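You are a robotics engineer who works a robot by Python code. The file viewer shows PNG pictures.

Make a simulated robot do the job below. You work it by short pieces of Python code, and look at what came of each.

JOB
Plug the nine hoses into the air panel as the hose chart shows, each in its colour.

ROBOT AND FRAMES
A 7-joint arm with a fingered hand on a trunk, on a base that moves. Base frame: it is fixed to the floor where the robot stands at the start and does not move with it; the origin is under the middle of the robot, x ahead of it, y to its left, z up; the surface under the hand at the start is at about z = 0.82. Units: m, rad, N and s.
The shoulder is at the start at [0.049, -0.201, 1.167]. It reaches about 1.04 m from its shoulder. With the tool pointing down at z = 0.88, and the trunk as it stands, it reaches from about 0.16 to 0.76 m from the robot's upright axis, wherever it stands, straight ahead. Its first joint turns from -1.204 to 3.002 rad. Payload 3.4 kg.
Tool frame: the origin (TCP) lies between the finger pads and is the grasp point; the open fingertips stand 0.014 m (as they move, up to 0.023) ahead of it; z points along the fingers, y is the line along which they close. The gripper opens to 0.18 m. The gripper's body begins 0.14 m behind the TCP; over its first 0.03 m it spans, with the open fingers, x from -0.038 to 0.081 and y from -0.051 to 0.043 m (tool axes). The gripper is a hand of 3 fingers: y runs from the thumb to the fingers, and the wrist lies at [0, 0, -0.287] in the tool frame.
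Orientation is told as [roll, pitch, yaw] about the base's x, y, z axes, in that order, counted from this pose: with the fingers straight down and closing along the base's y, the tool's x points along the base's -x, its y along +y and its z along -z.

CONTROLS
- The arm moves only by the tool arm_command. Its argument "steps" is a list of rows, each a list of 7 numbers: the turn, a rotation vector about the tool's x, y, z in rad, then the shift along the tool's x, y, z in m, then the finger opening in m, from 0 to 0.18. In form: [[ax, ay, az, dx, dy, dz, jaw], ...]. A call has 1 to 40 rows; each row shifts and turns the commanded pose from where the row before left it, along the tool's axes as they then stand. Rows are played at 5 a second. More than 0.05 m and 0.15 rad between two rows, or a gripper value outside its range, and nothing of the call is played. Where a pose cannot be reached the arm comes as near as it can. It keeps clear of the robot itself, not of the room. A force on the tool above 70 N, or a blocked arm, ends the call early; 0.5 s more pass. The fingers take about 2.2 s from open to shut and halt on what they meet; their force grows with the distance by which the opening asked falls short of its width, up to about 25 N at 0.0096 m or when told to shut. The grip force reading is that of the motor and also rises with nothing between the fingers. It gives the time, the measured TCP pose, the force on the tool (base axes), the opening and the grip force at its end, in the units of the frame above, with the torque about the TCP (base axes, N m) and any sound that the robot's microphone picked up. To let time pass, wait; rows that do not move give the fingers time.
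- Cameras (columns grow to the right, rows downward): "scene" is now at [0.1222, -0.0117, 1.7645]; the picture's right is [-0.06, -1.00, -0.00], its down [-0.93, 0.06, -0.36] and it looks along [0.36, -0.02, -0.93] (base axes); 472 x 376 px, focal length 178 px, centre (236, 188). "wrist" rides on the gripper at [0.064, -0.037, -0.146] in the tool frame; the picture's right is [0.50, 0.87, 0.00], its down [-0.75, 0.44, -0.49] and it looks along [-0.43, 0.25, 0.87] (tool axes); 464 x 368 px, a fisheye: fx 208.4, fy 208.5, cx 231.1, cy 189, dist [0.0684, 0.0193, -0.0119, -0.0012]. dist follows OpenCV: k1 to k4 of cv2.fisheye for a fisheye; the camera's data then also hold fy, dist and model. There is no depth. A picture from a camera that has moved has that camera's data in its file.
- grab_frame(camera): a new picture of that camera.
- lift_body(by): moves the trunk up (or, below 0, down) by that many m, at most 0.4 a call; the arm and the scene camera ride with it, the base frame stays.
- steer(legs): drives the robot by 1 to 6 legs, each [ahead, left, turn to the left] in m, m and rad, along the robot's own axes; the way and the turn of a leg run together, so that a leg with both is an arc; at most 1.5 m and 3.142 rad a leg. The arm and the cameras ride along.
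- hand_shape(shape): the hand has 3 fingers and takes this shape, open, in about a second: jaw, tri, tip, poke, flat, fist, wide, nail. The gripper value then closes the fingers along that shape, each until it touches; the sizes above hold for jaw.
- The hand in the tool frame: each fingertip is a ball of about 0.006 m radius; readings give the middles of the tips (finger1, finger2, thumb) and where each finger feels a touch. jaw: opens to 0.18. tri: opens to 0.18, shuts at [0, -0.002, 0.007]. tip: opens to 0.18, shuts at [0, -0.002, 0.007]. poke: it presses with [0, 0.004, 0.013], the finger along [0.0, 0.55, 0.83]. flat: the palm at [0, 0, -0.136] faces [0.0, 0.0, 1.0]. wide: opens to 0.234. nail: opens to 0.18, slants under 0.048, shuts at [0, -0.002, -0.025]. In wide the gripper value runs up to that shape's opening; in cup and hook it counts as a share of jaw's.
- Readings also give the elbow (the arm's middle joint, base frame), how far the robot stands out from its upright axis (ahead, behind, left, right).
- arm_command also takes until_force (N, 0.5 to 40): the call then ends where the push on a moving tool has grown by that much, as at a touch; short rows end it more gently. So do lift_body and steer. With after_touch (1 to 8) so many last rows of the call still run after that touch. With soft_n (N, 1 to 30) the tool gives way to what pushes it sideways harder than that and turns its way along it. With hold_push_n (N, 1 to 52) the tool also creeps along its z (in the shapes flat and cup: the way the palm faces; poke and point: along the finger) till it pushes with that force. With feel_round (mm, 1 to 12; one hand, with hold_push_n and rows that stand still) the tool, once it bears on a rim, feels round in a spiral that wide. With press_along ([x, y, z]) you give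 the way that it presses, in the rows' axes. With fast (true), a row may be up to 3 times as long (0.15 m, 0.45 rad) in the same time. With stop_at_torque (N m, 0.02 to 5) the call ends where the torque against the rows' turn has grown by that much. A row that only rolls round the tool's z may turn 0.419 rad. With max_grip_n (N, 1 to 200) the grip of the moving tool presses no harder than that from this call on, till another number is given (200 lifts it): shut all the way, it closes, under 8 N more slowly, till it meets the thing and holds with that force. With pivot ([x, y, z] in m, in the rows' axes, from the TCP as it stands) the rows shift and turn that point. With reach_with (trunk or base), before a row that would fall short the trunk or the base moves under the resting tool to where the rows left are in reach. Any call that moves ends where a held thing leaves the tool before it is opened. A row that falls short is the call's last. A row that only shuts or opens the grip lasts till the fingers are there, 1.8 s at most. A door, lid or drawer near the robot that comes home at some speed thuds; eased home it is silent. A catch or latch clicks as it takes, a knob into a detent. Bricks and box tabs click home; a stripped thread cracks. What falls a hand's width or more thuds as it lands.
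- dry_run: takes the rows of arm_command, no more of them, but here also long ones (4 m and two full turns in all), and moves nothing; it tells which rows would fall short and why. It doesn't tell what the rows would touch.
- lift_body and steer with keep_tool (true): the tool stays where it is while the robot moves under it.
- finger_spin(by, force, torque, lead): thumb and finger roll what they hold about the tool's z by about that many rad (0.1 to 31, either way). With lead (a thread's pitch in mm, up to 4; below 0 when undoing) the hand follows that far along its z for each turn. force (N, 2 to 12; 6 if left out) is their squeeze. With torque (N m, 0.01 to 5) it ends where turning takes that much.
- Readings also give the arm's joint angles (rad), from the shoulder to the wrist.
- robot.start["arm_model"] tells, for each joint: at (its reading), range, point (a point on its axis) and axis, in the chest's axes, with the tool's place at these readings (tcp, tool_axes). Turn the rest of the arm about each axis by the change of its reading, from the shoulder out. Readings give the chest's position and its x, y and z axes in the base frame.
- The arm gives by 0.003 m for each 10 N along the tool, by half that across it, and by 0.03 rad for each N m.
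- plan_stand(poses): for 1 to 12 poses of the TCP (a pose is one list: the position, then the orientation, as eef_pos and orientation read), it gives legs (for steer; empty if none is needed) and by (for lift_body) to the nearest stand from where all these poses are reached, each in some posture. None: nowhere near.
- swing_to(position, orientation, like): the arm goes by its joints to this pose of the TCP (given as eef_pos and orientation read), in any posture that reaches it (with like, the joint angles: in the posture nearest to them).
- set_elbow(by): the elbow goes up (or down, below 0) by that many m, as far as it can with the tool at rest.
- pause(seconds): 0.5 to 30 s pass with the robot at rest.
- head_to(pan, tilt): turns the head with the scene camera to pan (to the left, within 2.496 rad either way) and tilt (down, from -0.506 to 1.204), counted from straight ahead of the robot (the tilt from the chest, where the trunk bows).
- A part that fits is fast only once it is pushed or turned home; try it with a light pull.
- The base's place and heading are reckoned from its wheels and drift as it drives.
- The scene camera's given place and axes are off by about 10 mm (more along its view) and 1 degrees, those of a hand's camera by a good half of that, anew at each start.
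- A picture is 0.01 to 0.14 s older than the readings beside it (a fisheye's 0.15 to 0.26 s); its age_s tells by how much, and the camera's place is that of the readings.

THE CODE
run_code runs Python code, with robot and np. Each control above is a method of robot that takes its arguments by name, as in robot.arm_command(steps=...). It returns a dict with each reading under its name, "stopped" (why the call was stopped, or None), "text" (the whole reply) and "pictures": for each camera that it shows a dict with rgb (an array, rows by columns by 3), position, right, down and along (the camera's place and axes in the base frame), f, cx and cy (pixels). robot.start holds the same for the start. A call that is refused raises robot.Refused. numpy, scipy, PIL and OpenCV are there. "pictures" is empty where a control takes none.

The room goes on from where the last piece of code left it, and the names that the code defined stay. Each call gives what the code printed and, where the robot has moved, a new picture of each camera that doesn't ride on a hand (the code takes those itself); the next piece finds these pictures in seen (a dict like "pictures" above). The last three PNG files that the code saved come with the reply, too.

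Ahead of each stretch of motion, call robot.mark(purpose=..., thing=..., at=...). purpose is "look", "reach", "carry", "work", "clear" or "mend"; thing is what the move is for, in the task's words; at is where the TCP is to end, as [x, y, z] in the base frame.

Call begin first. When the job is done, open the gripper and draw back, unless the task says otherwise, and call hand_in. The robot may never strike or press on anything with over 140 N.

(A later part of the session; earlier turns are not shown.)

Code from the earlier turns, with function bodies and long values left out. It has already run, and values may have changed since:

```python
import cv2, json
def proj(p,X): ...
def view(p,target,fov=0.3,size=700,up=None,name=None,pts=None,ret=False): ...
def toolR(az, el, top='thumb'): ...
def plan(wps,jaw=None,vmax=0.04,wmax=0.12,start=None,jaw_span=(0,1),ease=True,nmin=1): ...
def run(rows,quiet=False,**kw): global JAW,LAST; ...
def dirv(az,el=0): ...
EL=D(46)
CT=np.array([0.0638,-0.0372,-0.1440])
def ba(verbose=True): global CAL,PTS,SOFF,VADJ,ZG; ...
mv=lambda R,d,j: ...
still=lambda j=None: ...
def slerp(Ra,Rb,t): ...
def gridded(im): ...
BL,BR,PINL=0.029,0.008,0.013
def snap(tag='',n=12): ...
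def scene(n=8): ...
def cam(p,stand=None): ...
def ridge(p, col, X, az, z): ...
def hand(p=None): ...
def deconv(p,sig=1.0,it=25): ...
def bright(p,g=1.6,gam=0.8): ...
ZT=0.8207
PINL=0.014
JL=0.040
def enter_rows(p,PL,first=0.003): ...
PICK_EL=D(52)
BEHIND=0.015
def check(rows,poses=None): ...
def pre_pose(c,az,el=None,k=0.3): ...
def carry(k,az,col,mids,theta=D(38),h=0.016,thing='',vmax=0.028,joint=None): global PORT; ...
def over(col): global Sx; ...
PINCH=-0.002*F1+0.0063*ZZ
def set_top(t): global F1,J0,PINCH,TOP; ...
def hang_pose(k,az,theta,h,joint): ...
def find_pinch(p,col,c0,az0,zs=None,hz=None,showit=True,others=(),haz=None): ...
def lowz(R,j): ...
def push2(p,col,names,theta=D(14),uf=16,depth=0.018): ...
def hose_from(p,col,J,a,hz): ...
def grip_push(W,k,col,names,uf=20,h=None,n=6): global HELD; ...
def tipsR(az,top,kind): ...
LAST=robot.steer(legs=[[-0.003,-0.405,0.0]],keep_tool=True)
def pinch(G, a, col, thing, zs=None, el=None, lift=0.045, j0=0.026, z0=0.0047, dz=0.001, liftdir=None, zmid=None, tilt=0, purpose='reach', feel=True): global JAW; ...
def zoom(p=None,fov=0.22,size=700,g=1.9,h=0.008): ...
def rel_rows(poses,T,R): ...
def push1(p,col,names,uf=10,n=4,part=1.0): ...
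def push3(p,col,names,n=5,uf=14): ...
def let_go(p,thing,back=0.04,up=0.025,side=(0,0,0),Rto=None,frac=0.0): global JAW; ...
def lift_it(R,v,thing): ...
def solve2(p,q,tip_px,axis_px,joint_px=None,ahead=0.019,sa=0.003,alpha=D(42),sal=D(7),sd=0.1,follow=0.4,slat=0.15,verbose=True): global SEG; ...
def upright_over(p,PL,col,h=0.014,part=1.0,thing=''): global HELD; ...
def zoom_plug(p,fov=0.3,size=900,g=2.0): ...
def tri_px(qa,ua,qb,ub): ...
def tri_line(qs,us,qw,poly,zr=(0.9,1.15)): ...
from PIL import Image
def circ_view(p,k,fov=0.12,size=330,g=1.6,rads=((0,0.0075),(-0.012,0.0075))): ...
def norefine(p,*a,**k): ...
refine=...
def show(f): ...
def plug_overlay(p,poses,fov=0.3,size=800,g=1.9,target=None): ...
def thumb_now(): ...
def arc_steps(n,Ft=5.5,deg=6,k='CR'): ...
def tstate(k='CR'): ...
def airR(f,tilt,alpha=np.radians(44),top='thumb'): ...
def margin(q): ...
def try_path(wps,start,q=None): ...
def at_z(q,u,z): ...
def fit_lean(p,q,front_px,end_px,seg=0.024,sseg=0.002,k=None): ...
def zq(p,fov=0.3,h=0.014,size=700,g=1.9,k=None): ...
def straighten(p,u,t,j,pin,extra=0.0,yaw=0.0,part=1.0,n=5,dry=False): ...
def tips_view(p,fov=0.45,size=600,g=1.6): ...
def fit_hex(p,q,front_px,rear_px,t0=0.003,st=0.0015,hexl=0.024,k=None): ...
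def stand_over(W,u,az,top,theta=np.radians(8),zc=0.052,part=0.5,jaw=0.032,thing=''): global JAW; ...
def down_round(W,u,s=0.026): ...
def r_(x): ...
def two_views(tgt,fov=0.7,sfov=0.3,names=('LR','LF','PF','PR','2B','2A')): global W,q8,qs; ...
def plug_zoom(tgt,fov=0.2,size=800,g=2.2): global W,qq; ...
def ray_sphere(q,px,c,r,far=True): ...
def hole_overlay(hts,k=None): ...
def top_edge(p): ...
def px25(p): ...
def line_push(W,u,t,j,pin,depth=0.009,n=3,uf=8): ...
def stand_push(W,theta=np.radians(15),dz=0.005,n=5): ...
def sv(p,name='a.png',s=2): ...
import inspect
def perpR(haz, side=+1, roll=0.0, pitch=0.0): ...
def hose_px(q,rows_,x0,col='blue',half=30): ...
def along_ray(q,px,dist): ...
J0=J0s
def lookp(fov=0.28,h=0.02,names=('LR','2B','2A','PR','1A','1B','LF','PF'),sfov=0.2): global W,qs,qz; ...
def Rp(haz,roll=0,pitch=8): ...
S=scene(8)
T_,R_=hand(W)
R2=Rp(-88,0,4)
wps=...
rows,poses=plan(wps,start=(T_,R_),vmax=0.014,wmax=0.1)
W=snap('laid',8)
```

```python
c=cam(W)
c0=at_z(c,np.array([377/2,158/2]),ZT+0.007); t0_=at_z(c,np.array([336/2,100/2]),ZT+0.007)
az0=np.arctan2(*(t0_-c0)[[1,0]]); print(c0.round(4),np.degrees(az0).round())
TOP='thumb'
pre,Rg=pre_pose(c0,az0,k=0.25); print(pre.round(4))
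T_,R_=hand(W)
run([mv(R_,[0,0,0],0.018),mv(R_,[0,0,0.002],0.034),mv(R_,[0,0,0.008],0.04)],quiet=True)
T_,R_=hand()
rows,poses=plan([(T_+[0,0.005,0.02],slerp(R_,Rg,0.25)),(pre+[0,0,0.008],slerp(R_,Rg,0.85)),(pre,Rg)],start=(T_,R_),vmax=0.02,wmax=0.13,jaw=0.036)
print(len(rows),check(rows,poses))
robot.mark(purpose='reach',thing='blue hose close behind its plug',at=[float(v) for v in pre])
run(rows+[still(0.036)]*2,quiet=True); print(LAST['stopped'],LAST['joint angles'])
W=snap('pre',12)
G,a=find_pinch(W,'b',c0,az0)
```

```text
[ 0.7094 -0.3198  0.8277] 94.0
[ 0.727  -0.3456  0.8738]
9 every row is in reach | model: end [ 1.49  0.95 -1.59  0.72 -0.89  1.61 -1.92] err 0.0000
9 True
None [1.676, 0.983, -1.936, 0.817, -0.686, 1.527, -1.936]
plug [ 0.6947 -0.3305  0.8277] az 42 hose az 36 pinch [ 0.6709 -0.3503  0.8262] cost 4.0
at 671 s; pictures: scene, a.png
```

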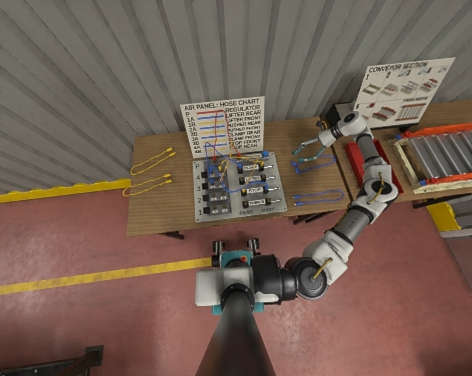

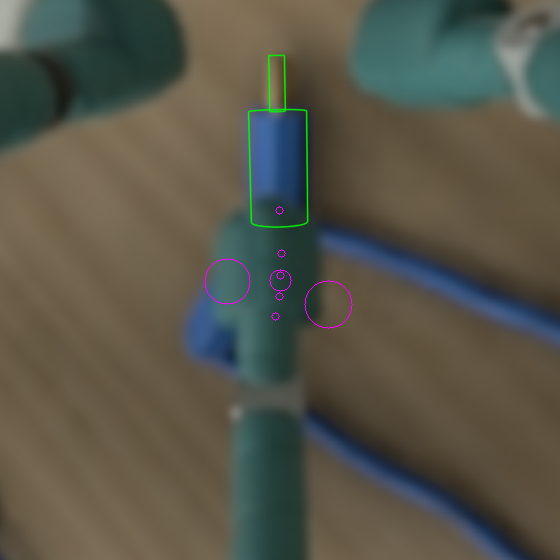

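```python
def topview(p,cx,cy,half=0.1,z=None,size=800,g=1.3,name='a.png'):
    z=ZT+0.004 if z is None else z
    c=bright(cam(p),g); s=np.linspace(half,-half,size)
    X,Y=np.meshgrid(cx+s,cy+s,indexing='ij'); P=np.stack([X,Y,np.full_like(X,z)],-1)
    uv=proj(c,P).astype(np.float32)
    im=np.clip(cv2.remap(np.asarray(c['rgb'],np.float32),uv[...,0],uv[...,1],cv2.INTER_CUBIC),0,255).astype(np.uint8).copy()
    st=0.02 if half<0.13 else 0.05
    for v in np.arange(np.ceil((cx-half)/st)*st,cx+half,st):
        r=int((cx+half-v)/(2*half)*size); cv2.line(im,(0,r),(12,r),(255,255,255),1); cv2.putText(im,'%.2f'%v,(14,r+4),0,0.4,(255,255,255),1)
        for u in np.arange(np.ceil((cy-half)/st)*st,cy+half,st):
            k=int((cy+half-u)/(2*half)*size); cv2.drawMarker(im,(k,r),(255,255,255),0,5,1)
    for u in np.arange(np.ceil((cy-half)/st)*st,cy+half,st):
        k=int((cy+half-u)/(2*half)*size); cv2.putText(im,'%.2f'%u,(k-18,14),0,0.4,(255,255,255),1)
    Image.fromarray(im).save(name)
topview(W,0.68,-0.37,0.1)
S=scene(12); topview(S,0.65,-0.42,0.2,name='b.png',g=1.0)
```

```text
at 671 s; pictures: a.png, b.png
```

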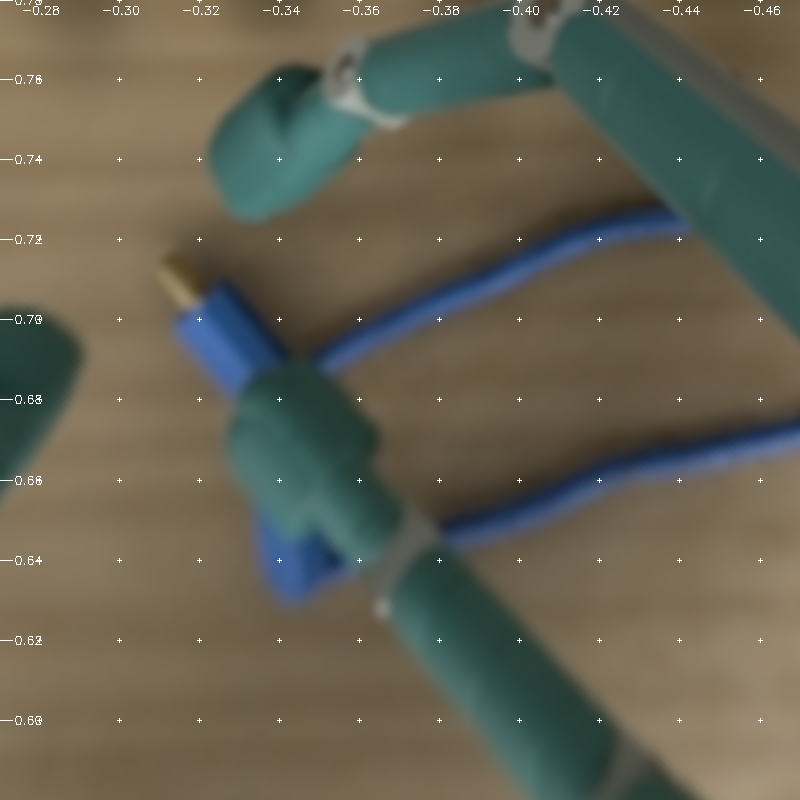

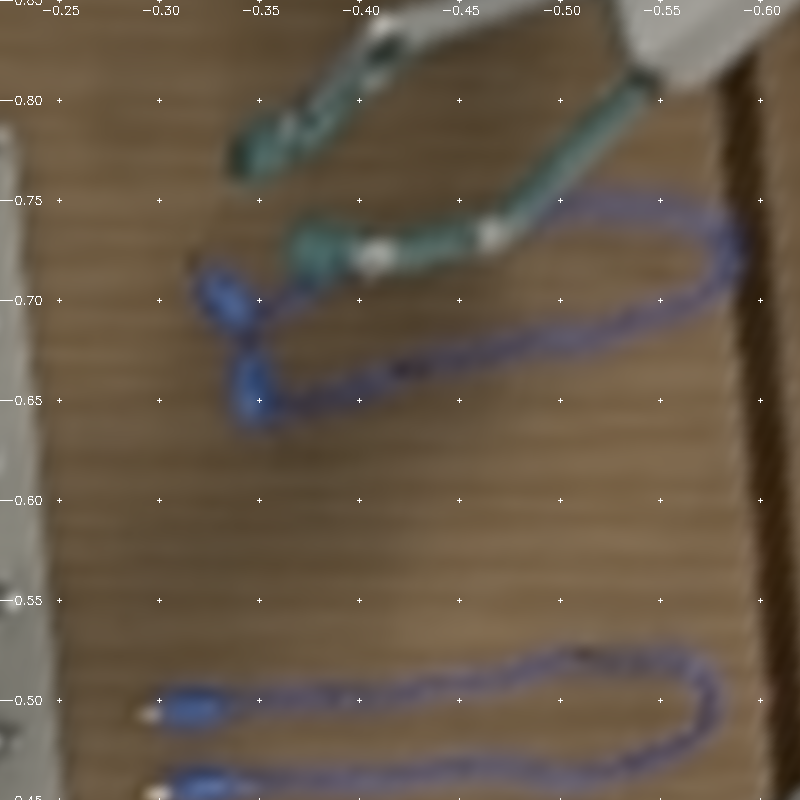

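```python
import io,contextlib
b=io.StringIO()
with contextlib.redirect_stdout(b): show(pinch)
print(b.getvalue()[:4200]); show(lowz); show(hang_pose); show(over)
Rg=toolR(np.radians(115),PICK_EL,'thumb')
print([round(lowz(Rg,j)*1000,2) for j in (0.026,0.02,0.014,0.01,0.007)])
```

```text
pinch
4: hand call0 unpack_sequence =>T =>R el copy pop_jump_if_true:to L1 PICK_EL =>el pickR ('a', 'el') tilt call3 =>Rg np .array G float call2 =>P zs pop_jump_if_not_none:to L2 ZT jump_forward:to L3 zs =>zs
5: np .cross L0 (0, 0, 1.0) dirv a call1 call2 =>l range 3 call1 get_iter i swap L0 swap get_iter for_iter:to L6 =>i tipT i 1 0 call3 F1 @ 0 compare_op:bool(<) pop_jump_if_true:to L5 jump_backward:to L4 i list_append jump_backward:to L4 end_for =>pair =>i
6: Rg tipT pair 0 binary_subscr 0.0098 0.007 call3 tipT pair 1 binary_subscr 0.0098 0.007 call3 + @ 2 / =>mid P l mid l @ * - =>P
7: zmid pop_jump_if_not_none:to L7 ('zs', 'z0') + jump_forward:to L8 zmid lowz Rg j0 call2 - P 2 =>None
8: plan direct pop_jump_if_false:to L9 L0 jump_forward:to L10 P L0 (0, 0, 0.018) + Rg T2 L1 P L0 (0, 0, 0.003) + Rg T2 L1 + j0 T R T2 0.014 0.1 ('jaw', 'start', 'vmax', 'wmax') call5 unpack_sequence =>r1 =>_
9: r1 get_iter for_iter:to L12 =>r j0 r 6 =>None jump_backward:to L11 end_for
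10: r1 mv Rg L0 (0, 0, -0.003) j0 call3 still j0 call1 still j0 call1 L3 += =>r1
11: check r1 call1 pop_jump_if_true:to L13 return_const:False
12: robot .mark ('purpose', 'thing') P get_iter v swap L0 swap get_iter for_iter:to L15 =>v float v call1 list_append jump_backward:to L14 end_for swap =>v ('purpose', 'thing', 'at') call3 run r1 True ('quiet',) call2 LAST 'mean force' binary_subscr 2 binary_subscr =>fz print LAST 'stopped' binary_subscr 'touch' LAST 'mean force' binary_subscr 'z' LAST 'eef_pos' binary_subscr 2 binary_subscr round P 2 binary_subscr 4 call2 call6
13: LAST 'stopped' binary_subscr pop_jump_if_false:to L16 return_const:False
14: 0 =>corr
15: feel pop_jump_if_false:to L22 zmid pop_jump_if_not_none:to L22
16: range 2 call1 get_iter for_iter:to L19 =>k
17: fz 0.6 compare_op:bool(>) pop_jump_if_false:to L18 jump_forward:to L20
18: run mv Rg L0 (0, 0, -0.0015) j0 call3 still j0 call1 still j0 call1 L3 True ('quiet',) call2 LAST 'mean force' binary_subscr 2 binary_subscr =>fz print '  lower' LAST 'mean force' binary_subscr LAST 'eef_pos' binary_subscr 2 binary_subscr call3 jump_backward:to L17
16: end_for
19: fz 9 compare_op:bool(>) pop_jump_if_false:to L21 print 'blocked' call1 return_const:False
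20: max fz 2 - -1.5 call2 0.0003 * =>corr
21: np .linspace j0 0.007 5 call3 =>js np .linspace 0 dz unary_negative 5 call3 np .array js get_iter j swap L0 swap get_iter for_iter:to L24 =>j lowz Rg j call2 list_append jump_backward:to L23 end_for swap =>j call1 - =>zz zz 1 None copy copy copy binary_slice corr += swap swap swap =>None
22: run range 4 call1 get_iter i swap L0 swap get_iter for_iter:to L26 =>i mv Rg 0 0 zz i 1 + binary_subscr zz i binary_subscr - L3 js i 1 + binary_subscr call3 list_append jump_backward:to L25 end_for swap =>i still 0.003 call1 L1 2 * + True ('quiet',) call2 print LAST 'stopped' binary_subscr 'w' LAST 'gripper_width' binary_subscr 'grip' LAST 'grasp_force' binary_subscr 'F' LAST 'contact_force' binary_subscr LAST 'fingertips' binary_subscr LAST 'clock' binary_subscr call9
23: LAST 'stopped' binary_subscr pop_jump_if_true:to L27 LAST 'gripper_width' binary_subscr 0.004 compare_op:bool(<) pop_jump_if_true:to L27 LAST 'grasp_force' binary_subscr 9 compare_op:bool(<) pop_jump_if_false:to L28 return_const:False
24: np .array liftdir pop_jump_if_none:to L29 liftdir jump_forward:to L30 L0 (0, 0, 1.0) call1 lift * =>v
25: robot .mark 'carry' thing P v + get_iter x swap L0 swap get_iter for_iter:to L32 =>x float x call1 list_append jump_backward:to L31 end_for swap =>x ('purpose', 'thing', 'at') call3
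26: run (0.15, 0.33, 0.34, 0.18) get_iter w swap L0 swap get_iter for_iter:to L34 =>w mv Rg v w * JAW call3 list_append jump_backward:to L33 end_for swap =>w still call0 still call0 L2 + True ('quiet',) call2 print LAST 'stopped' binary_subscr 'w' LAST 'gripper_width' binary_subscr 'grip' LAST 'grasp_force' binary_subscr LAST 'fingertips' binary_subscr LAST 'joint angles' binary_subscr call7
27: snap 'lifted' call1 =>W
28: Image .fromarray tview W 0.9 500 1.3 ('fov', 'size', 'g') call4 'rgb' binary_subscr call1 .save 'a.png' call1 return_const:True
None: swap
5: swap =>i reraise
None: swap
12: swap =>v reraise
None: swap
21: swap =
lowz
None: make_cell:R make_cell:j
1: min R j T2 <code> make_function set_function_attribute:closure (0, 1, 2) get_iter call0 call1 return_value
hang_pose
5: insR ('az', 'theta') TOP call3 =>R PTS k binary_subscr 0 0 h JL + L3 + ('R', 'joint') @ - R T2 return_value
over
14: snap 'over ' PORT + 16 call2 =>W refine W call1 scene call0 =>Sx hand W call1 unpack_sequence =>('T', 'R')
15: Image .fromarray np .hstack tview W None 0.75 560 1.3 R .T PTS PORT binary_subscr T - @ 0.002 T2 L1 ('fov', 'size', 'g', 'pts') call6 'rgb' binary_subscr view bright cam Sx call1 1.2 call2 L0 (0.62, 0.08, 0.87) 0.75 560 L0 (1, 0, 0) ('up',) call5 L2 call1 call1 .save 's.png' call1
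16: W return_value
[np.float64(-11.46), np.float64(-10.53), np.float64(-9.61), np.float64(-8.99), np.float64(-8.53)]
at 671 s; pictures: none, as the robot has not moved
```

```python
a=np.radians(116.5); Jb=np.array([0.6825,-0.3375,ZT+0.0055]); G=Jb-dirv(a)*0.025
X=ridge(cam(W),'b',G-dirv(a)*0.005,a,ZT+0.004); print(G.round(4),X.round(4))
l=np.cross([0,0,1.0],dirv(a)); G=G+l*((X-G)@l)
ok=pinch(G,a,'b','blue hose close behind its plug'); print(ok)
```

```text
[ 0.6937 -0.3599  0.8262] [ 0.6964 -0.3634  0.8247]
11 every row is in reach
None touch [-0.04, -0.89, 3.03] z 0.8383 0.8369
None w 0.0115 grip 4.8 F [-0.7, -0.2, 7.9] [[0.0053, 0.0027, 0.0052], [-0.0075, 0.002, 0.0053], [0.0007, -0.0131, 0.0069]] 680.4
False
at 680 s; pictures: scene
```

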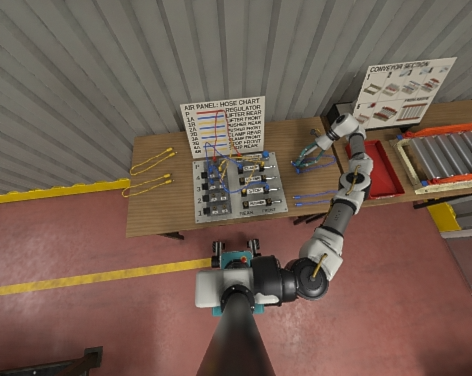

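```python
W=snap('stall',12)
T_,R_=hand(W)
q=view(bright(deconv(cam(W),1.0,12),1.6),T_+R_@np.array([0,-0.008,0.012]),fov=0.5,size=800,ret=True)
Image.fromarray(gridded(np.asarray(q['rgb']).astype(np.uint8))).save('z.png')
print(LAST['text']); print(T_.round(4), proj(q,Jb).round())
```

```text
clock: 680.4
eef_pos: [0.6946, -0.359, 0.8366]
orientation: [-0.671, 0.006, -2.679]
contact_force: [-0.7, -0.2, 7.9]
mean force: [0.07, -1.07, 8.47]
wrist_torque: [0.11, 0.09, 0.03]
gripper_width: 0.0115
grasp_force: 4.8
shape: jaw
fingertips: [[0.0053, 0.0027, 0.0052], [-0.0075, 0.002, 0.0053], [0.0007, -0.0131, 0.0069]]
touch: [-, -, [-0.0005, -0.0153, 0.014]]
joint angles: [1.597, 0.796, -2.051, 0.487, -0.668, 1.784, -2.421]
elbow: [0.4309, -0.417, 1.126]
joints allow a turn about the tool's z of: [5.411, -0.524]
trunk travel left (down, up): [-0.271, 0.272]
robot x, y, heading: [0.0941, 0.0423, -0.01]
stands out: [0.739, 0.288, 0.26, 0.671]
chest position: [0.1286, 0.0349, 1.1651]
chest axes: [[0.9947, -0.0028, -0.1032], [0.0034, 1.0, 0.0052], [0.1031, -0.0055, 0.9947]]
head pan, tilt: [-0.065, 1.201]
[ 0.6962 -0.3595  0.8364] [351. 354.]
at 683 s; pictures: z.png
```

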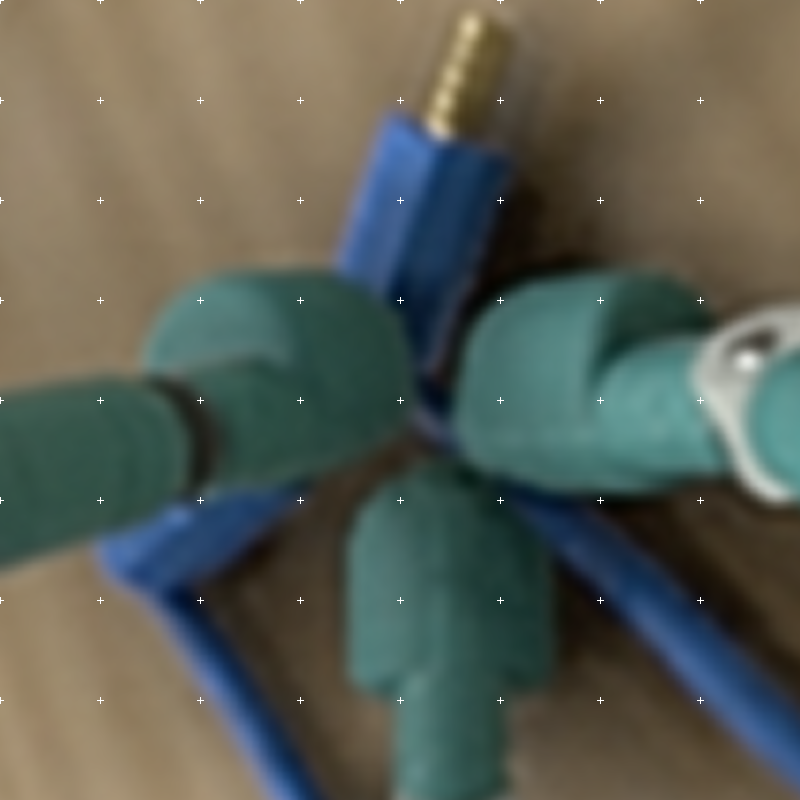

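```python
import types
fs=[(v.__code__.co_filename,k,str(inspect.signature(v))) for k,v in list(globals().items()) if isinstance(v,types.FunctionType) and v.__code__.co_filename.startswith('code')]
fs.sort(key=lambda t:int(t[0][4:]))
for f in fs: print(f[0][4:],f[1],f[2][:110])
```

```text
1 save (img, name, scale=2, box=None)
2 grab (cam, n=6)
2 camR (p)
2 proj (p, X)
2 ray (p, uv)
2 onz (p, uv, z)
2 ortho (p, z, x0, x1, y0, y1, res=0.001, name=None, grid=0.05)
3 rpy2R (o)
3 R2rpy (R)
3 view (p, target, fov=0.3, size=700, up=None, name=None, pts=None, ret=False)
5 rod (a, t)
5 fk (q, chest)
5 chest_of (r)
5 ik (p, R, chest, q0, it=80, center=0.02)
5 Rz (a)
5 Rx (a)
5 Ry (a)
5 toolR (az, el, top='thumb')
5 tri (obs)
5 o2w (c, r, z, x1, y1, res)
6 chest_at (bx, by, h=0, dz=0)
6 best_ik (p, R, ch, n=4, q0=None)
7 insR (az, theta, top)
10 pose (r=None)
11 plan (wps, jaw=None, vmax=0.04, wmax=0.12, start=None, jaw_span=(0, 1), ease=True, nmin=1)
11 simq (poses, q=None, ch=None)
11 run (rows, quiet=False, **kw)
11 err (p, R)
13 tipsW (p)
15 cal (p, c=None, extra=None)
15 colmap (p, col)
15 frame (d)
15 cyl_hull (p, c0, c1, r0, r1=None)
15 raster (polys, box, ss=6, sig=1.1)
15 dirv (az, el=0)
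15 fit_generic (ps, col, make, x0, scale, prior=None, pad=5, rounds=2)
15 fit_flat (ps, col, c0, az0, z=None, size=False)
15 overlay (p, plugs=(), target=None, fov=0.35, size=450, pts=None, up=None, g=1.3)
16 addo (vi, d, sig, z=0.885, x1=0.8, y1=0.27, res=0.0004)
16 hand_pose (p)
16 vpix (p, q, uv)
16 tipT (i, r, z=0.0072)
17 finger_pt (p, uv, i)
18 hpose ()
18 grasp_pose (c, d, top='f1', el=None, back=0.008)
19 fuse (p)
19 add_plug (vi, k, col, c0, az0, sig=0.35)
20 addc (vi, d, sig, z, x1, y1, res, c=None)
25 ba (verbose=True)
26 mv (R, d, j)
26 still (j=None)
27 gf (r=None, top='f1')
37 toolcam (p)
37 tview (p, plug=None, fov=0.36, size=900, g=1.5, pts=None)
38 solve_held (q, tip_px, rear_px, touch=None, top=0, verbose=True, stip=8, srear=8)
39 hex_hull (p, c, d, L, r, roll=0)
40 ins_R (held, az)
40 tip_of (held)
40 ins_pose (held, az, tipw)
40 slerp (Ra, Rb, t)
42 find_port (p, X, half=0.012, res=0.0002, search=0.005)
42 add_ports (p, vi=None, names=None, minsc=0.25, name='b.png', search=0.005)
43 gridded (im)
44 port_seen (p, k)
48 rs (c)
48 scam (p)
48 dense (P, n=200)
48 match (pA, ptsA, pB, curveB)
49 fit3d (ps, col, c0, az0, el0=0, zprior=None, elprior=None)
50 ncc_height (pa, pb, X, half=0.012, zs=array([0.825, 0.826, 0.827, 0.828, 0.829, 0.83 , 0.831, 0.832, 0.833,
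       0.834,
53 snap (tag='', n=12)
53 scene (n=8)
53 hose_depth (pa, pbs, col, Xs, zs)
56 cam (p, stand=None)
56 refine (p, names=None, search=0.004, minsc=0.25, verbose=True)
56 ridge (p, col, X, az, z)
56 _refine (p, names=None, search=0.004, minsc=0.25, verbose=True)
57 hand (p=None)
62 plug_polys (p, c, d, L=None, r=None)
62 fit_dangle (p, col, c0, d0, root=None, dist=None, sig=0.003, verbose=True)
65 baq ()
65 scene_refine (S, names=None)
65 fit_hang (ps, col, c0, d0, rootw=None, dist=None, sig=0.002, sdir=0.3)
66 toT (pl, T, R)
66 upright (R, held)
68 prog (tag, names=('2B', '3B', '4A', '4B'), col='r', showit=True)
69 deconv (p, sig=1.0, it=25)
70 bright (p, g=1.6, gam=0.8)
72 fit_inport (ps, col, k, s0=0.008, d0=(0, 0))
79 touch_z (R, jaw, zt=None)
79 close_rows (R, j0, drop=0.0048, end=0.003)
82 seg_in_hand (p, col, top=0, verbose=True)
84 seg_joint (p, col, ahead=0.019)
84 look (p, PL, fov=0.3, size=550, g=1.6)
85 enter_rows (p, PL, first=0.003)
88 legs (a, b, side)
88 dseg (P, s)
90 release_to (pre, Rg, jaw=0.04, high=1.0, back=0.045, mid=None, vmax=0.04, dry=False)
90 check (rows, poses=None)
90 pre_pose (c, az, el=None, k=0.3)
93 carry (k, az, col, mids, theta=np.float64(0.6632251157578453), h=0.016, thing='', vmax=0.028, joint=None)
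93 over (col)
94 fit_plumb (p, col, tip_px=None, q=None, extra=(), sd=0.08, ahead=0.019, init=None)
95 solve_plumb (p, q, tip_px, axis_px, width=None, ahead=0.019, sd=0.15)
105 tri_poly (Sx, opts, z, q, poly)
106 go_pre (pre, Rg, mids, jaw=0.04, thing='', vmax=0.04, purpose='reach')
110 enter (p, PL, col, thing, names)
117 ridge_px (q, col, uv, dirn, half=14)
122 tri2 (C1, d1, C2, d2)
127 fpt (q, uv, i)
128 pickR (a, el, tilt=0)
132 hang_pose (k, az, theta, h, joint)
132 set_top (t)
132 spin_wps (Ra, Rb, sign, pts)
133 find_pinch (p, col, c0, az0, zs=None, hz=None, showit=True, others=(), haz=None)
139 lowz (R, j)
140 turn_report (R, Re, fr=(0, 0.25, 0.5, 0.75, 1))
144 push (p, col, names, n=11, uf=21, lat=None)
147 regrip_push (k, out, az, col, names, theta=np.float64(0.06981317007977318), uf=20)
156 push2 (p, col, names, theta=np.float64(0.24434609527920614), uf=16, depth=0.018)
159 fit_rest (ps, col, c0, az0, zs=None)
161 hose_from (p, col, J, a, hz)
165 go_hang (k, az, col, mids=(), theta=np.float64(0.6632251157578453), h=0.016, vmax=0.018, thing='')
177 grip_push (W, k, col, names, uf=20, h=None, n=6)
178 tipsR (az, top, kind)
191 zoom (p=None, fov=0.22, size=700, g=1.9, h=0.008)
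192 push1 (p, col, names, uf=10, n=4, part=1.0)
192 rel_rows (poses, T, R)
193 push3 (p, col, names, n=5, uf=14)
194 let_go (p, thing, back=0.04, up=0.025, side=(0, 0, 0), Rto=None, frac=0.0)
200 lift_it (R, v, thing)
203 solve2 (p, q, tip_px, axis_px, joint_px=None, ahead=0.019, sa=0.003, alpha=np.float64(0.7330382858376184), sal=np.flo
204 upright_over (p, PL, col, h=0.014, part=1.0, thing='')
204 zoom_plug (p, fov=0.3, size=900, g=2.0)
211 tri_px (qa, ua, qb, ub)
211 tri_line (qs, us, qw, poly, zr=(0.9, 1.15))
220 rec (c)
226 circ_view (p, k, fov=0.12, size=330, g=1.6, rads=((0, 0.0075), (-0.012, 0.0075)))
227 norefine (p, *a, **k)
232 show (f)
234 plug_overlay (p, poses, fov=0.3, size=800, g=1.9, target=None)
235 thumb_now ()
235 arc_steps (n, Ft=5.5, deg=6, k='CR')
237 tstate (k='CR')
243 airR (f, tilt, alpha=np.float64(0.767944870877505), top='thumb')
245 margin (q)
245 try_path (wps, start, q=None)
247 at_z (q, u, z)
254 fit_lean (p, q, front_px, end_px, seg=0.024, sseg=0.002, k=None)
254 zq (p, fov=0.3, h=0.014, size=700, g=1.9, k=None)
255 straighten (p, u, t, j, pin, extra=0.0, yaw=0.0, part=1.0, n=5, dry=False)
260 tips_view (p, fov=0.45, size=600, g=1.6)
261 fit_hex (p, q, front_px, rear_px, t0=0.003, st=0.0015, hexl=0.024, k=None)
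278 stand_over (W, u, az, top, theta=np.float64(0.13962634015954636), zc=0.052, part=0.5, jaw=0.032, thing='')
278 down_round (W, u, s=0.026)
286 r_ (x)
290 two_views (tgt, fov=0.7, sfov=0.3, names=('LR', 'LF', 'PF', 'PR', '2B', '2A'))
295 f (tgt, fov=0.2, size=800, g=2.2)
295 plug_zoom (tgt, fov=0.2, size=800, g=2.2)
295 ray_sphere (q, px, c, r, far=True)
297 hole_overlay (hts, k=None)
298 top_edge (p)
303 px25 (p)
314 line_push (W, u, t, j, pin, depth=0.009, n=3, uf=8)
321 stand_push (W, theta=np.float64(0.2617993877991494), dz=0.005, n=5)
325 sv (p, name='a.png', s=2)
335 perpR (haz, side=1, roll=0.0, pitch=0.0)
336 hose_px (q, rows_, x0, col='blue', half=30)
345 along_ray (q, px, dist)
346 lookp (fov=0.28, h=0.02, names=('LR', '2B', '2A', 'PR', '1A', '1B', 'LF', 'PF'), sfov=0.2)
349 Rp (haz, roll=0, pitch=8)
354 topview (p, cx, cy, half=0.1, z=None, size=800, g=1.3, name='a.png')
at 683 s; pictures: none, as the robot has not moved
```

```python
T_,R_=hand(W)
bk=-dirv(a)*0.005
rows=[mv(R_,[0,0,0.002],0.016),mv(R_,bk*0.6+[0,0,0.0008],0.021),mv(R_,bk*0.4,0.021),still(0.021),mv(R_,[0,0,-0.0012],0.014),mv(R_,[0,0,-0.0014],0.007),still(0.003),still(0.003)]
robot.mark(purpose='reach',thing='blue hose close behind its plug',at=[float(v) for v in T_+bk])
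run(rows,quiet=True); print(LAST['stopped'],LAST['gripper_width'],LAST['grasp_force'],LAST['fingertips'],LAST['contact_force'],LAST.get('touch'))
W=snap('pinch',12)
T_,R_=hand(W)
q=view(bright(deconv(cam(W),1.0,12),1.6),T_+R_@np.array([0,-0.008,0.012]),fov=0.5,size=800,ret=True)
Image.fromarray(gridded(np.asarray(q['rgb']).astype(np.uint8))).save('z.png')
```

```text
None 0.0141 25.1 [[0.0064, 0.0003, 0.0051], [-0.0058, 0.0004, 0.0039], [-0.0003, -0.0032, 0.0022]] [-0.4, -0.2, -0.5] None
at 686 s; pictures: scene, z.png
```

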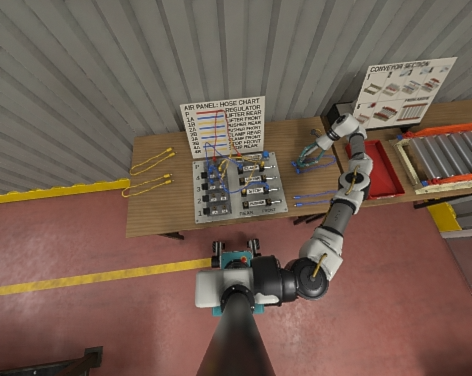

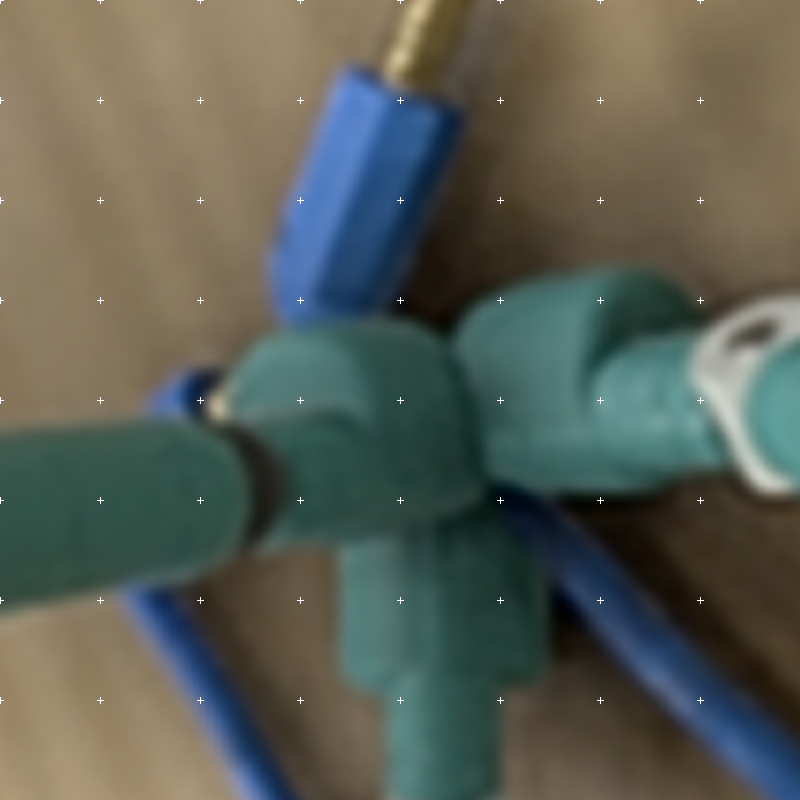

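```python
set_top('thumb'); J0=np.array([0,-0.0185,0.027]); PORT='LR'; HELD=None
T_,R_=hand()
pe,Re=hang_pose('LR',np.radians(-63),np.radians(35),0.016,J0)
mids=[(0.698,-0.362,0.865,0.02),(0.69,-0.345,0.93,0.14),(0.66,-0.25,1.02,0.45),(0.625,-0.12,1.045,0.78),(0.603,-0.035,1.025,0.95)]
wps=[(np.array(m[:3]),slerp(R_,Re,m[3])) for m in mids]+[(pe+[0,0,0.012],slerp(R_,Re,0.99)),(pe,Re)]
rows,poses=plan(wps,start=(T_,R_),vmax=0.028,wmax=0.11)
print(len(rows),pe.round(4),check(rows,poses))
```

```text
21 every row is in reach | model: end [ 2.2   0.17 -2.01  1.73 -1.45  1.68 -0.64] err 0.0000
21 [ 0.5978 -0.0193  0.971 ] True
at 686 s; pictures: scene
```

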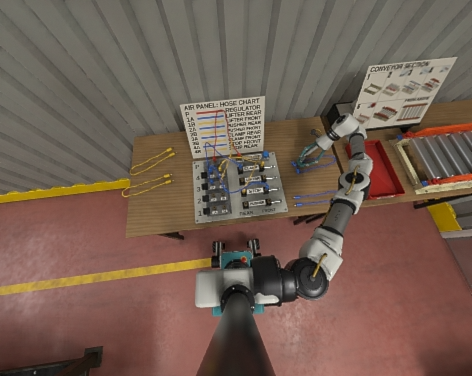

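```python
robot.mark(purpose='carry',thing='blue hose to LIFTER REAR',at=[float(v) for v in pe])
run(rows+[still()]*3,quiet=True); print(LAST['stopped'],LAST['gripper_width'],LAST['grasp_force'],LAST['fingertips'],LAST.get('heard'))
W=snap('over LR',16); refine(W,['LR','LF','PF','PR','2B','2A'])
HELD=None; qz=zoom_plug(W)
sv(bright(cam(W),1.2),'a.png')
S=scene(8); Image.fromarray(view(bright(cam(S),1.1),np.array([0.62,-0.08,0.92]),fov=0.8,size=900,up=(1,0,0))).save('b.png')
```

```text
None 0.014 25.2 [[0.0064, 0.0003, 0.0051], [-0.0058, 0.0004, 0.0039], [-0.0001, -0.0022, 0.0018]] None
ports ['LR', 'PF', 'PR', '2B'] adj [ 0.1 -0.   0.1 -0.4 -0.4 -0.3] rms px 0.11
hole [321. 278.] expected ball [395. 383.] joint [628. 665.]
at 692 s; pictures: scene, z.png, a.png, b.png
```

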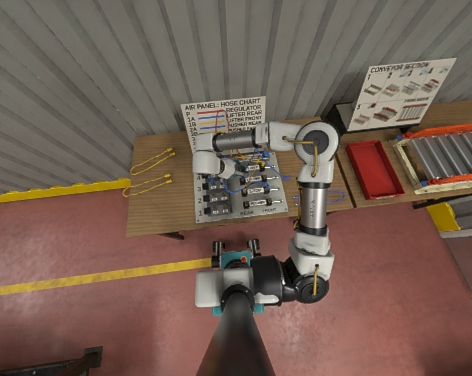

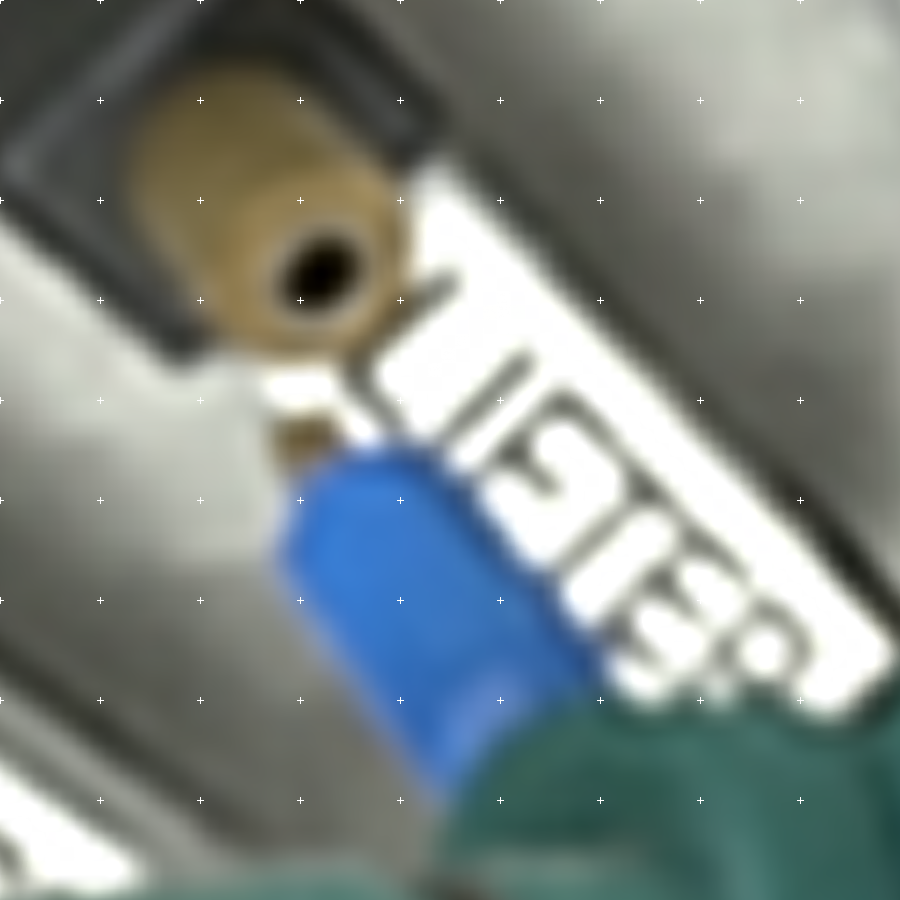

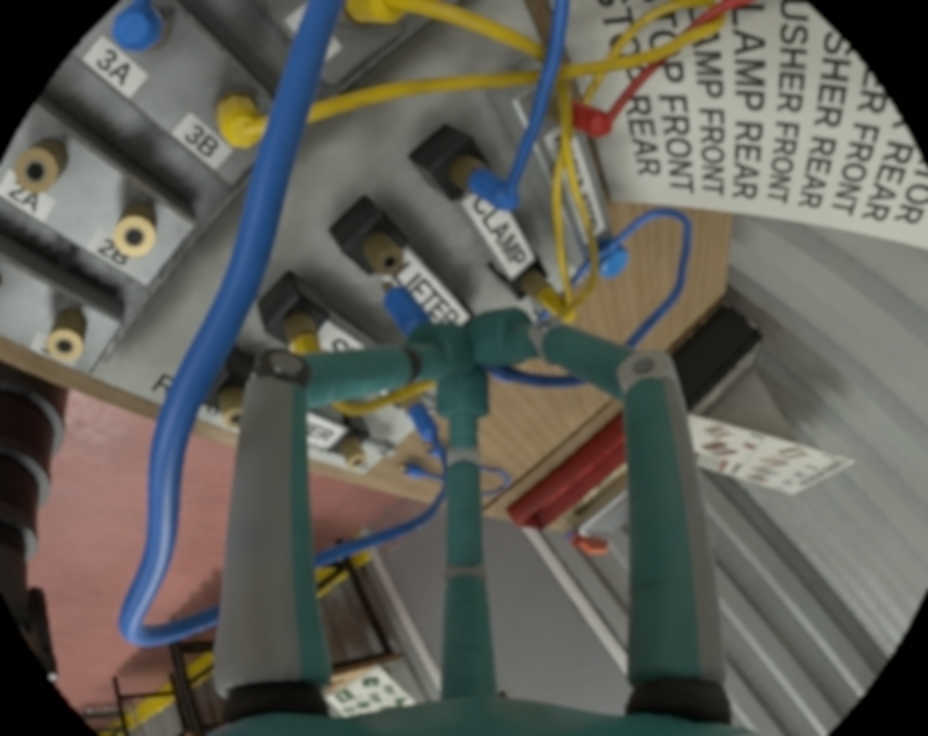

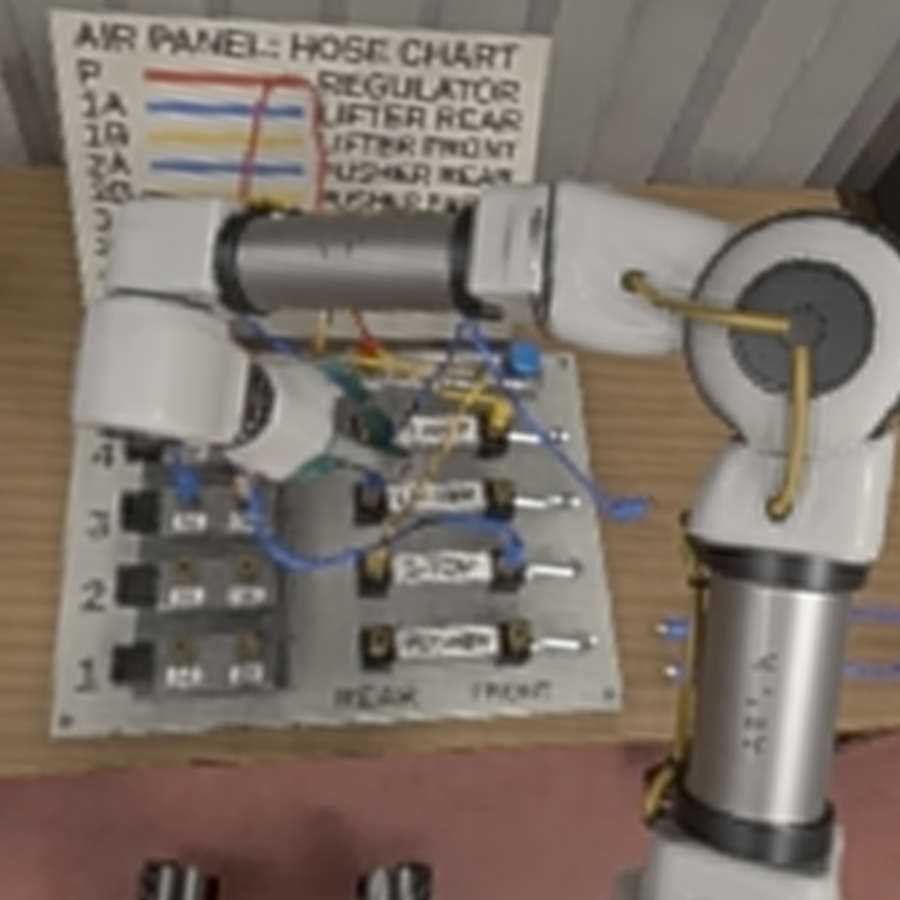

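```python
PL=solve2(W,qz,np.array([306,443.]),np.array([480,690.]),ahead=0.029,follow=0.3)
T_,R_=hand(W); pw=T_+R_@PINCH; j=PL[0]-PL[1]*(JL-PINL-BL/2)
print('joint-port',((j-PTS['LR'])*1000).round(1),'pinch-port',((pw-PTS['LR'])*1000).round(1),'cam',((np.array(qz['position'])-PTS['LR'])*1000).round())
print([(proj(qz,PTS['LR']+np.eye(3)[i]*0.001)-proj(qz,PTS['LR'])).round(1).tolist() for i in range(3)])
qs=view(bright(deconv(cam(S),1.0,12),1.3),PTS['LR']+[0,0,0.03],fov=0.25,size=600,up=(1,0,0),ret=True)
Image.fromarray(gridded(np.asarray(qs['rgb']).astype(np.uint8))).save('b.png'); print(proj(qs,PTS['LR']).round(),proj(qs,PL[0]).round())
```

```text
seg 31.5 mm alpha 50 lat -0.26 seg dir [-0.34  0.11 -0.93] dir [ 0.012  0.039 -0.999] tip-port [-8.8  1.7 14.7] sd [0.4 2.5 2.9] cost 7.1
joint-port [-9.2  0.1 54.7] pinch-port [ 1.5 -3.4 84.1] cam [  3. 141. 191.]
[[9.5, -8.2], [-6.7, -7.7], [4.8, 5.8]]
[294. 331.] [301. 308.]
at 692 s; pictures: b.png
```

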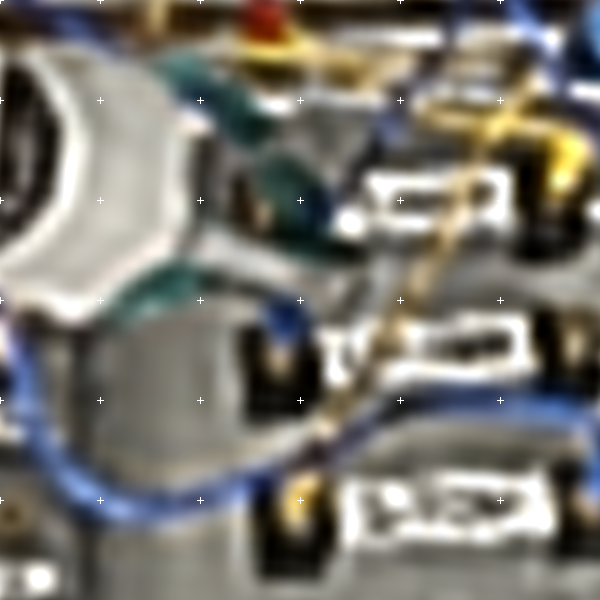

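```python
T_,R_=hand(W)
JT=R_.T@(j-T_); print((JT*1000).round(1))
JT2=JT*[0.45,1,1]
pe,Re=hang_pose('LR',np.radians(-32),np.radians(38),0.012,JT2)
rows,poses=plan([(pe,Re)],start=(T_,R_),vmax=0.008,wmax=0.1)
print(len(rows),check(rows,poses))
run(rows+[still()]*3,quiet=True); print(LAST['stopped'],LAST['gripper_width'],LAST['grasp_force'],LAST['fingertips'],LAST.get('heard'))
W=snap('over LR',16); refine(W,['LR','LF','PF','PR','2B','2A'])
J0=JT2; HELD=None; qz=zoom_plug(W)
sv(bright(cam(W),1.2),'a.png')
```

```text
[ -7.9 -21.5  25.8]
8 every row is in reach | model: end [ 2.23  0.3  -1.97  2.04 -1.71  1.55 -0.91] err 0.0000
8 True
None 0.014 25.3 [[0.006, 0.003, 0.0046], [-0.0058, 0.0004, 0.0039], [-0.0001, -0.0022, 0.0018]] None
ports ['PR', '2B'] adj [ 0.2 -0.8 -0.3 -0.3 -0.3  0.9] rms px 0.1
hole [322. 301.] expected ball [391. 380.] joint [638. 673.]
at 695 s; pictures: scene, z.png, a.png
```

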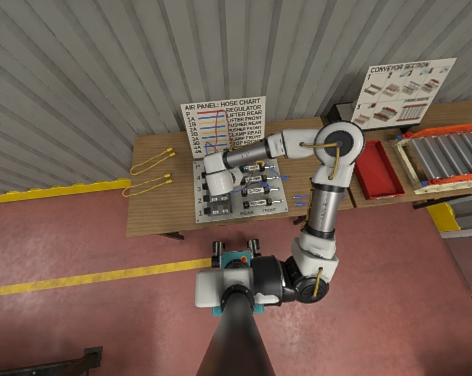

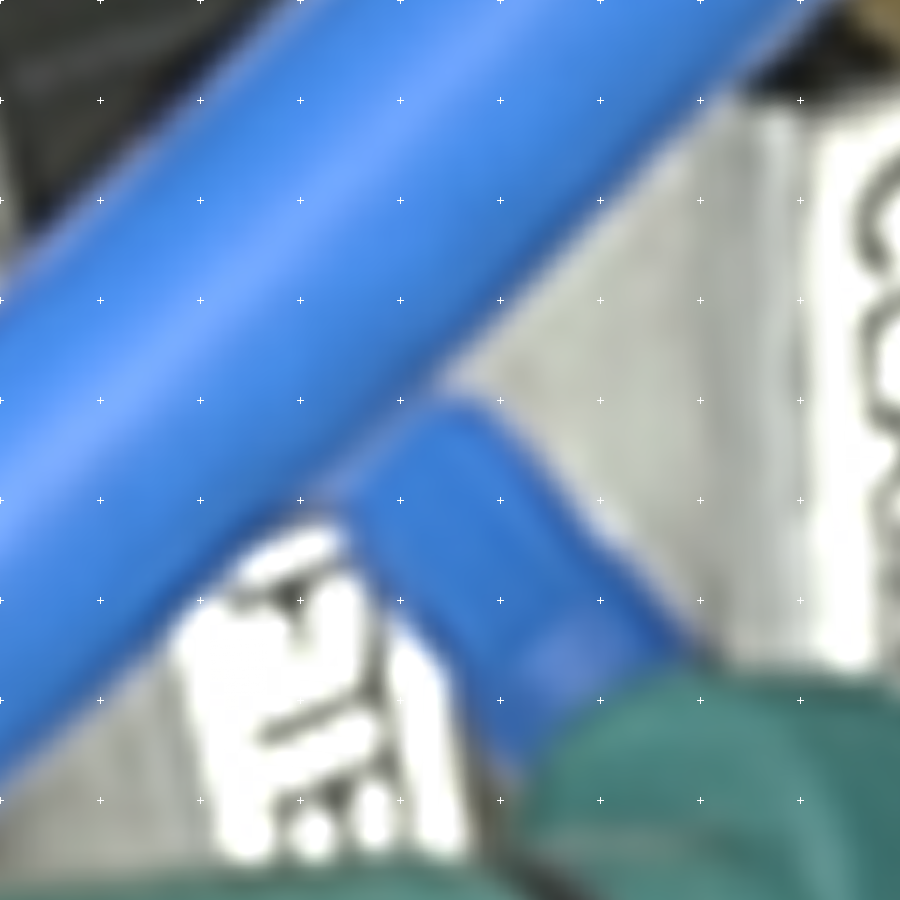

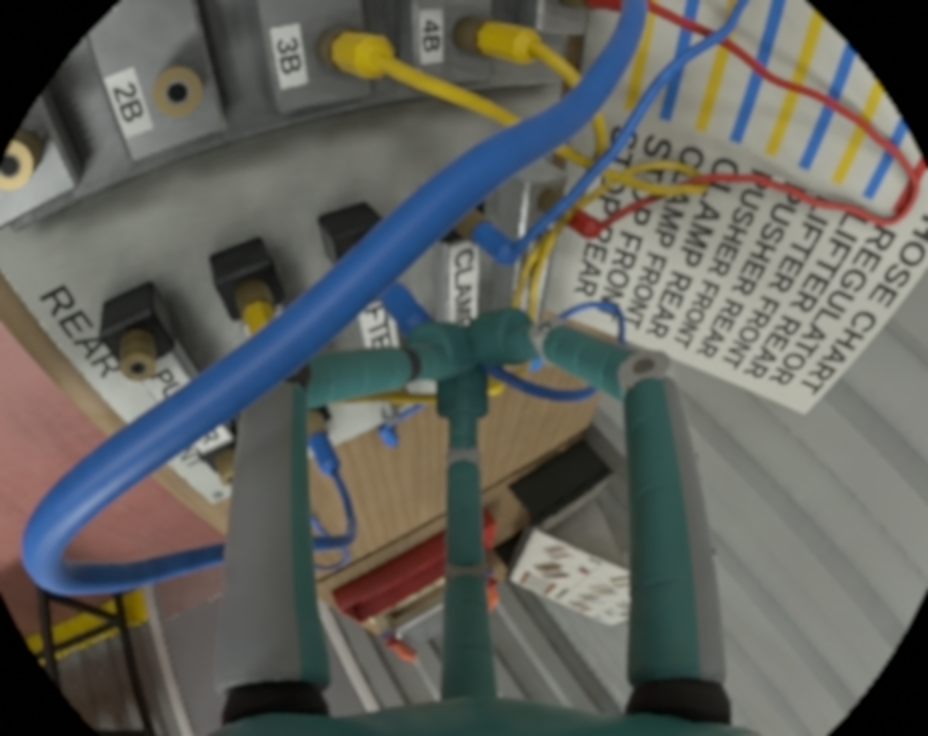

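```python
PL=solve2(W,qz,np.array([366,403.]),np.array([590,690.]),ahead=0.031,follow=0.3,alpha=np.radians(48))
T_,R_=hand(W); j=PL[0]-PL[1]*(JL-PINL-BL/2); JT=R_.T@(j-T_); print((JT*1000).round(1))
pe,Re=hang_pose('LR',np.radians(-32),np.radians(33),0.007,JT)
rows,poses=plan([(pe,Re)],start=(T_,R_),vmax=0.004,wmax=0.04)
print(len(rows),check(rows,poses))
robot.mark(purpose='work',thing='blue plug into LIFTER REAR',at=[float(v) for v in pe-[0,0,0.016]])
run(rows+[still()]*3,quiet=True); print(LAST['stopped'],LAST['gripper_width'],LAST['grasp_force'],LAST['fingertips'],LAST.get('heard'))
W=snap('over LR',16); refine(W,['LR','PF','PR','2B','2A'])
J0=JT; HELD=None; qz=zoom_plug(W)
```

```text
seg 31.9 mm alpha 51 lat -0.21 seg dir [-0.3  -0.06 -0.95] dir [ 0.003  0.014 -1.   ] tip-port [-2.  -1.4 10.3] sd [1.3 2.3 2.9] cost 3.5
[ -6.6 -22.3  25.8]
5 every row is in reach | model: end [ 2.2   0.35 -1.95  2.   -1.68  1.52 -1.  ] err 0.0000
5 True
None 0.014 25.2 [[0.006, 0.003, 0.0046], [-0.0058, 0.0004, 0.0039], [-0.0001, -0.0022, 0.0018]] None
ports ['LR', '2B'] adj [-0.1 -1.2  0.2 -1.   0.  -0.7] rms px 0.09
hole [352. 314.] expected ball [401. 382.] joint [608. 668.]
at 696 s; pictures: scene, z.png
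```

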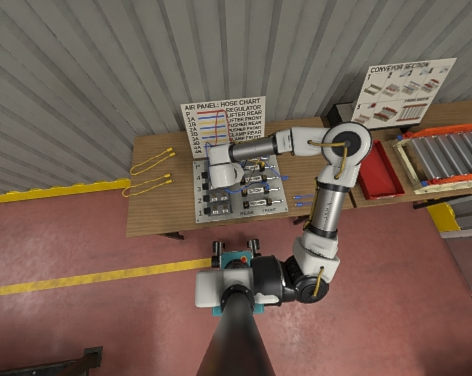

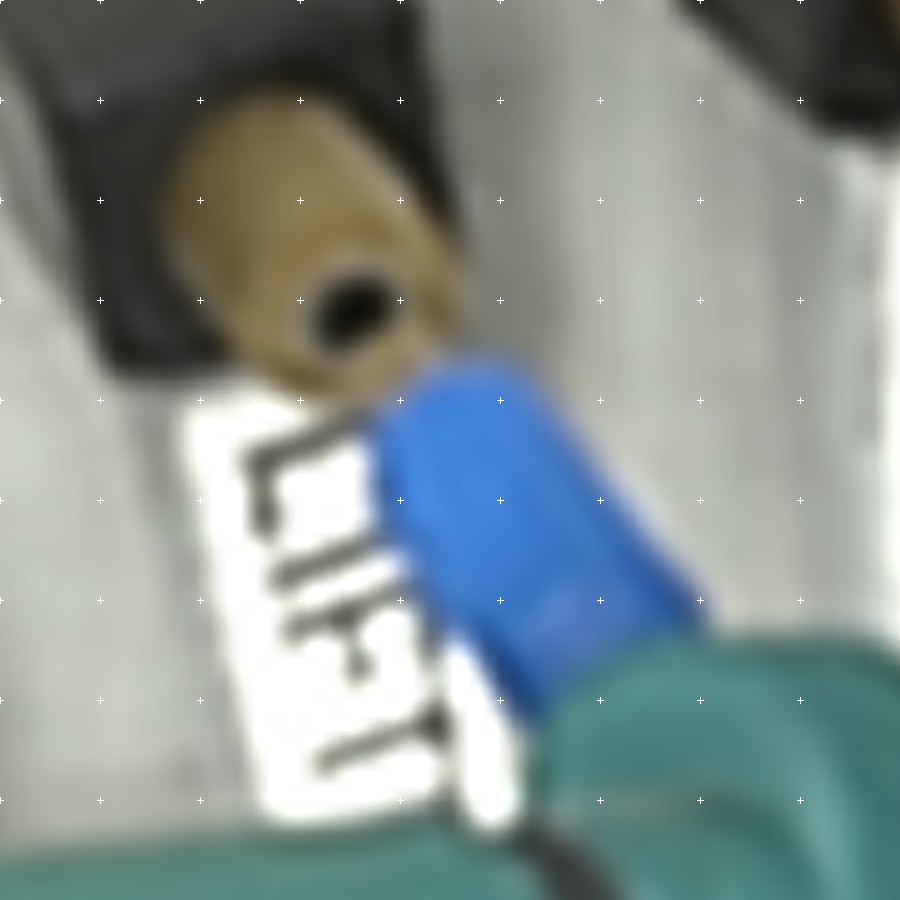

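```python
PL=solve2(W,qz,np.array([402,358.]),np.array([610,650.]),ahead=0.031,follow=0.3,alpha=np.radians(48))
T_,R_=hand(W); tip=PL[0]+PL[1]*(BL/2+PINL); los=tip-np.array(qz['position']); los/=np.linalg.norm(los); print(los.round(2))
rows=enter_rows(W,PL,first=0.005); print(len(rows),(R_@np.sum(np.array(rows)[:,3:6],0)*1000).round(1))
```

```text
seg 31.8 mm alpha 51 lat -0.18 seg dir [-0.35  0.01 -0.94] dir [-0.012  0.033 -0.999] tip-port [0.5 1.4 7.7] sd [1.1 2.1 3. ] cost 2.8
[ 0.25 -0.54 -0.8 ]
8 [ -0.2  -2.  -13.5]
at 696 s; pictures: none, as the robot has not moved
```

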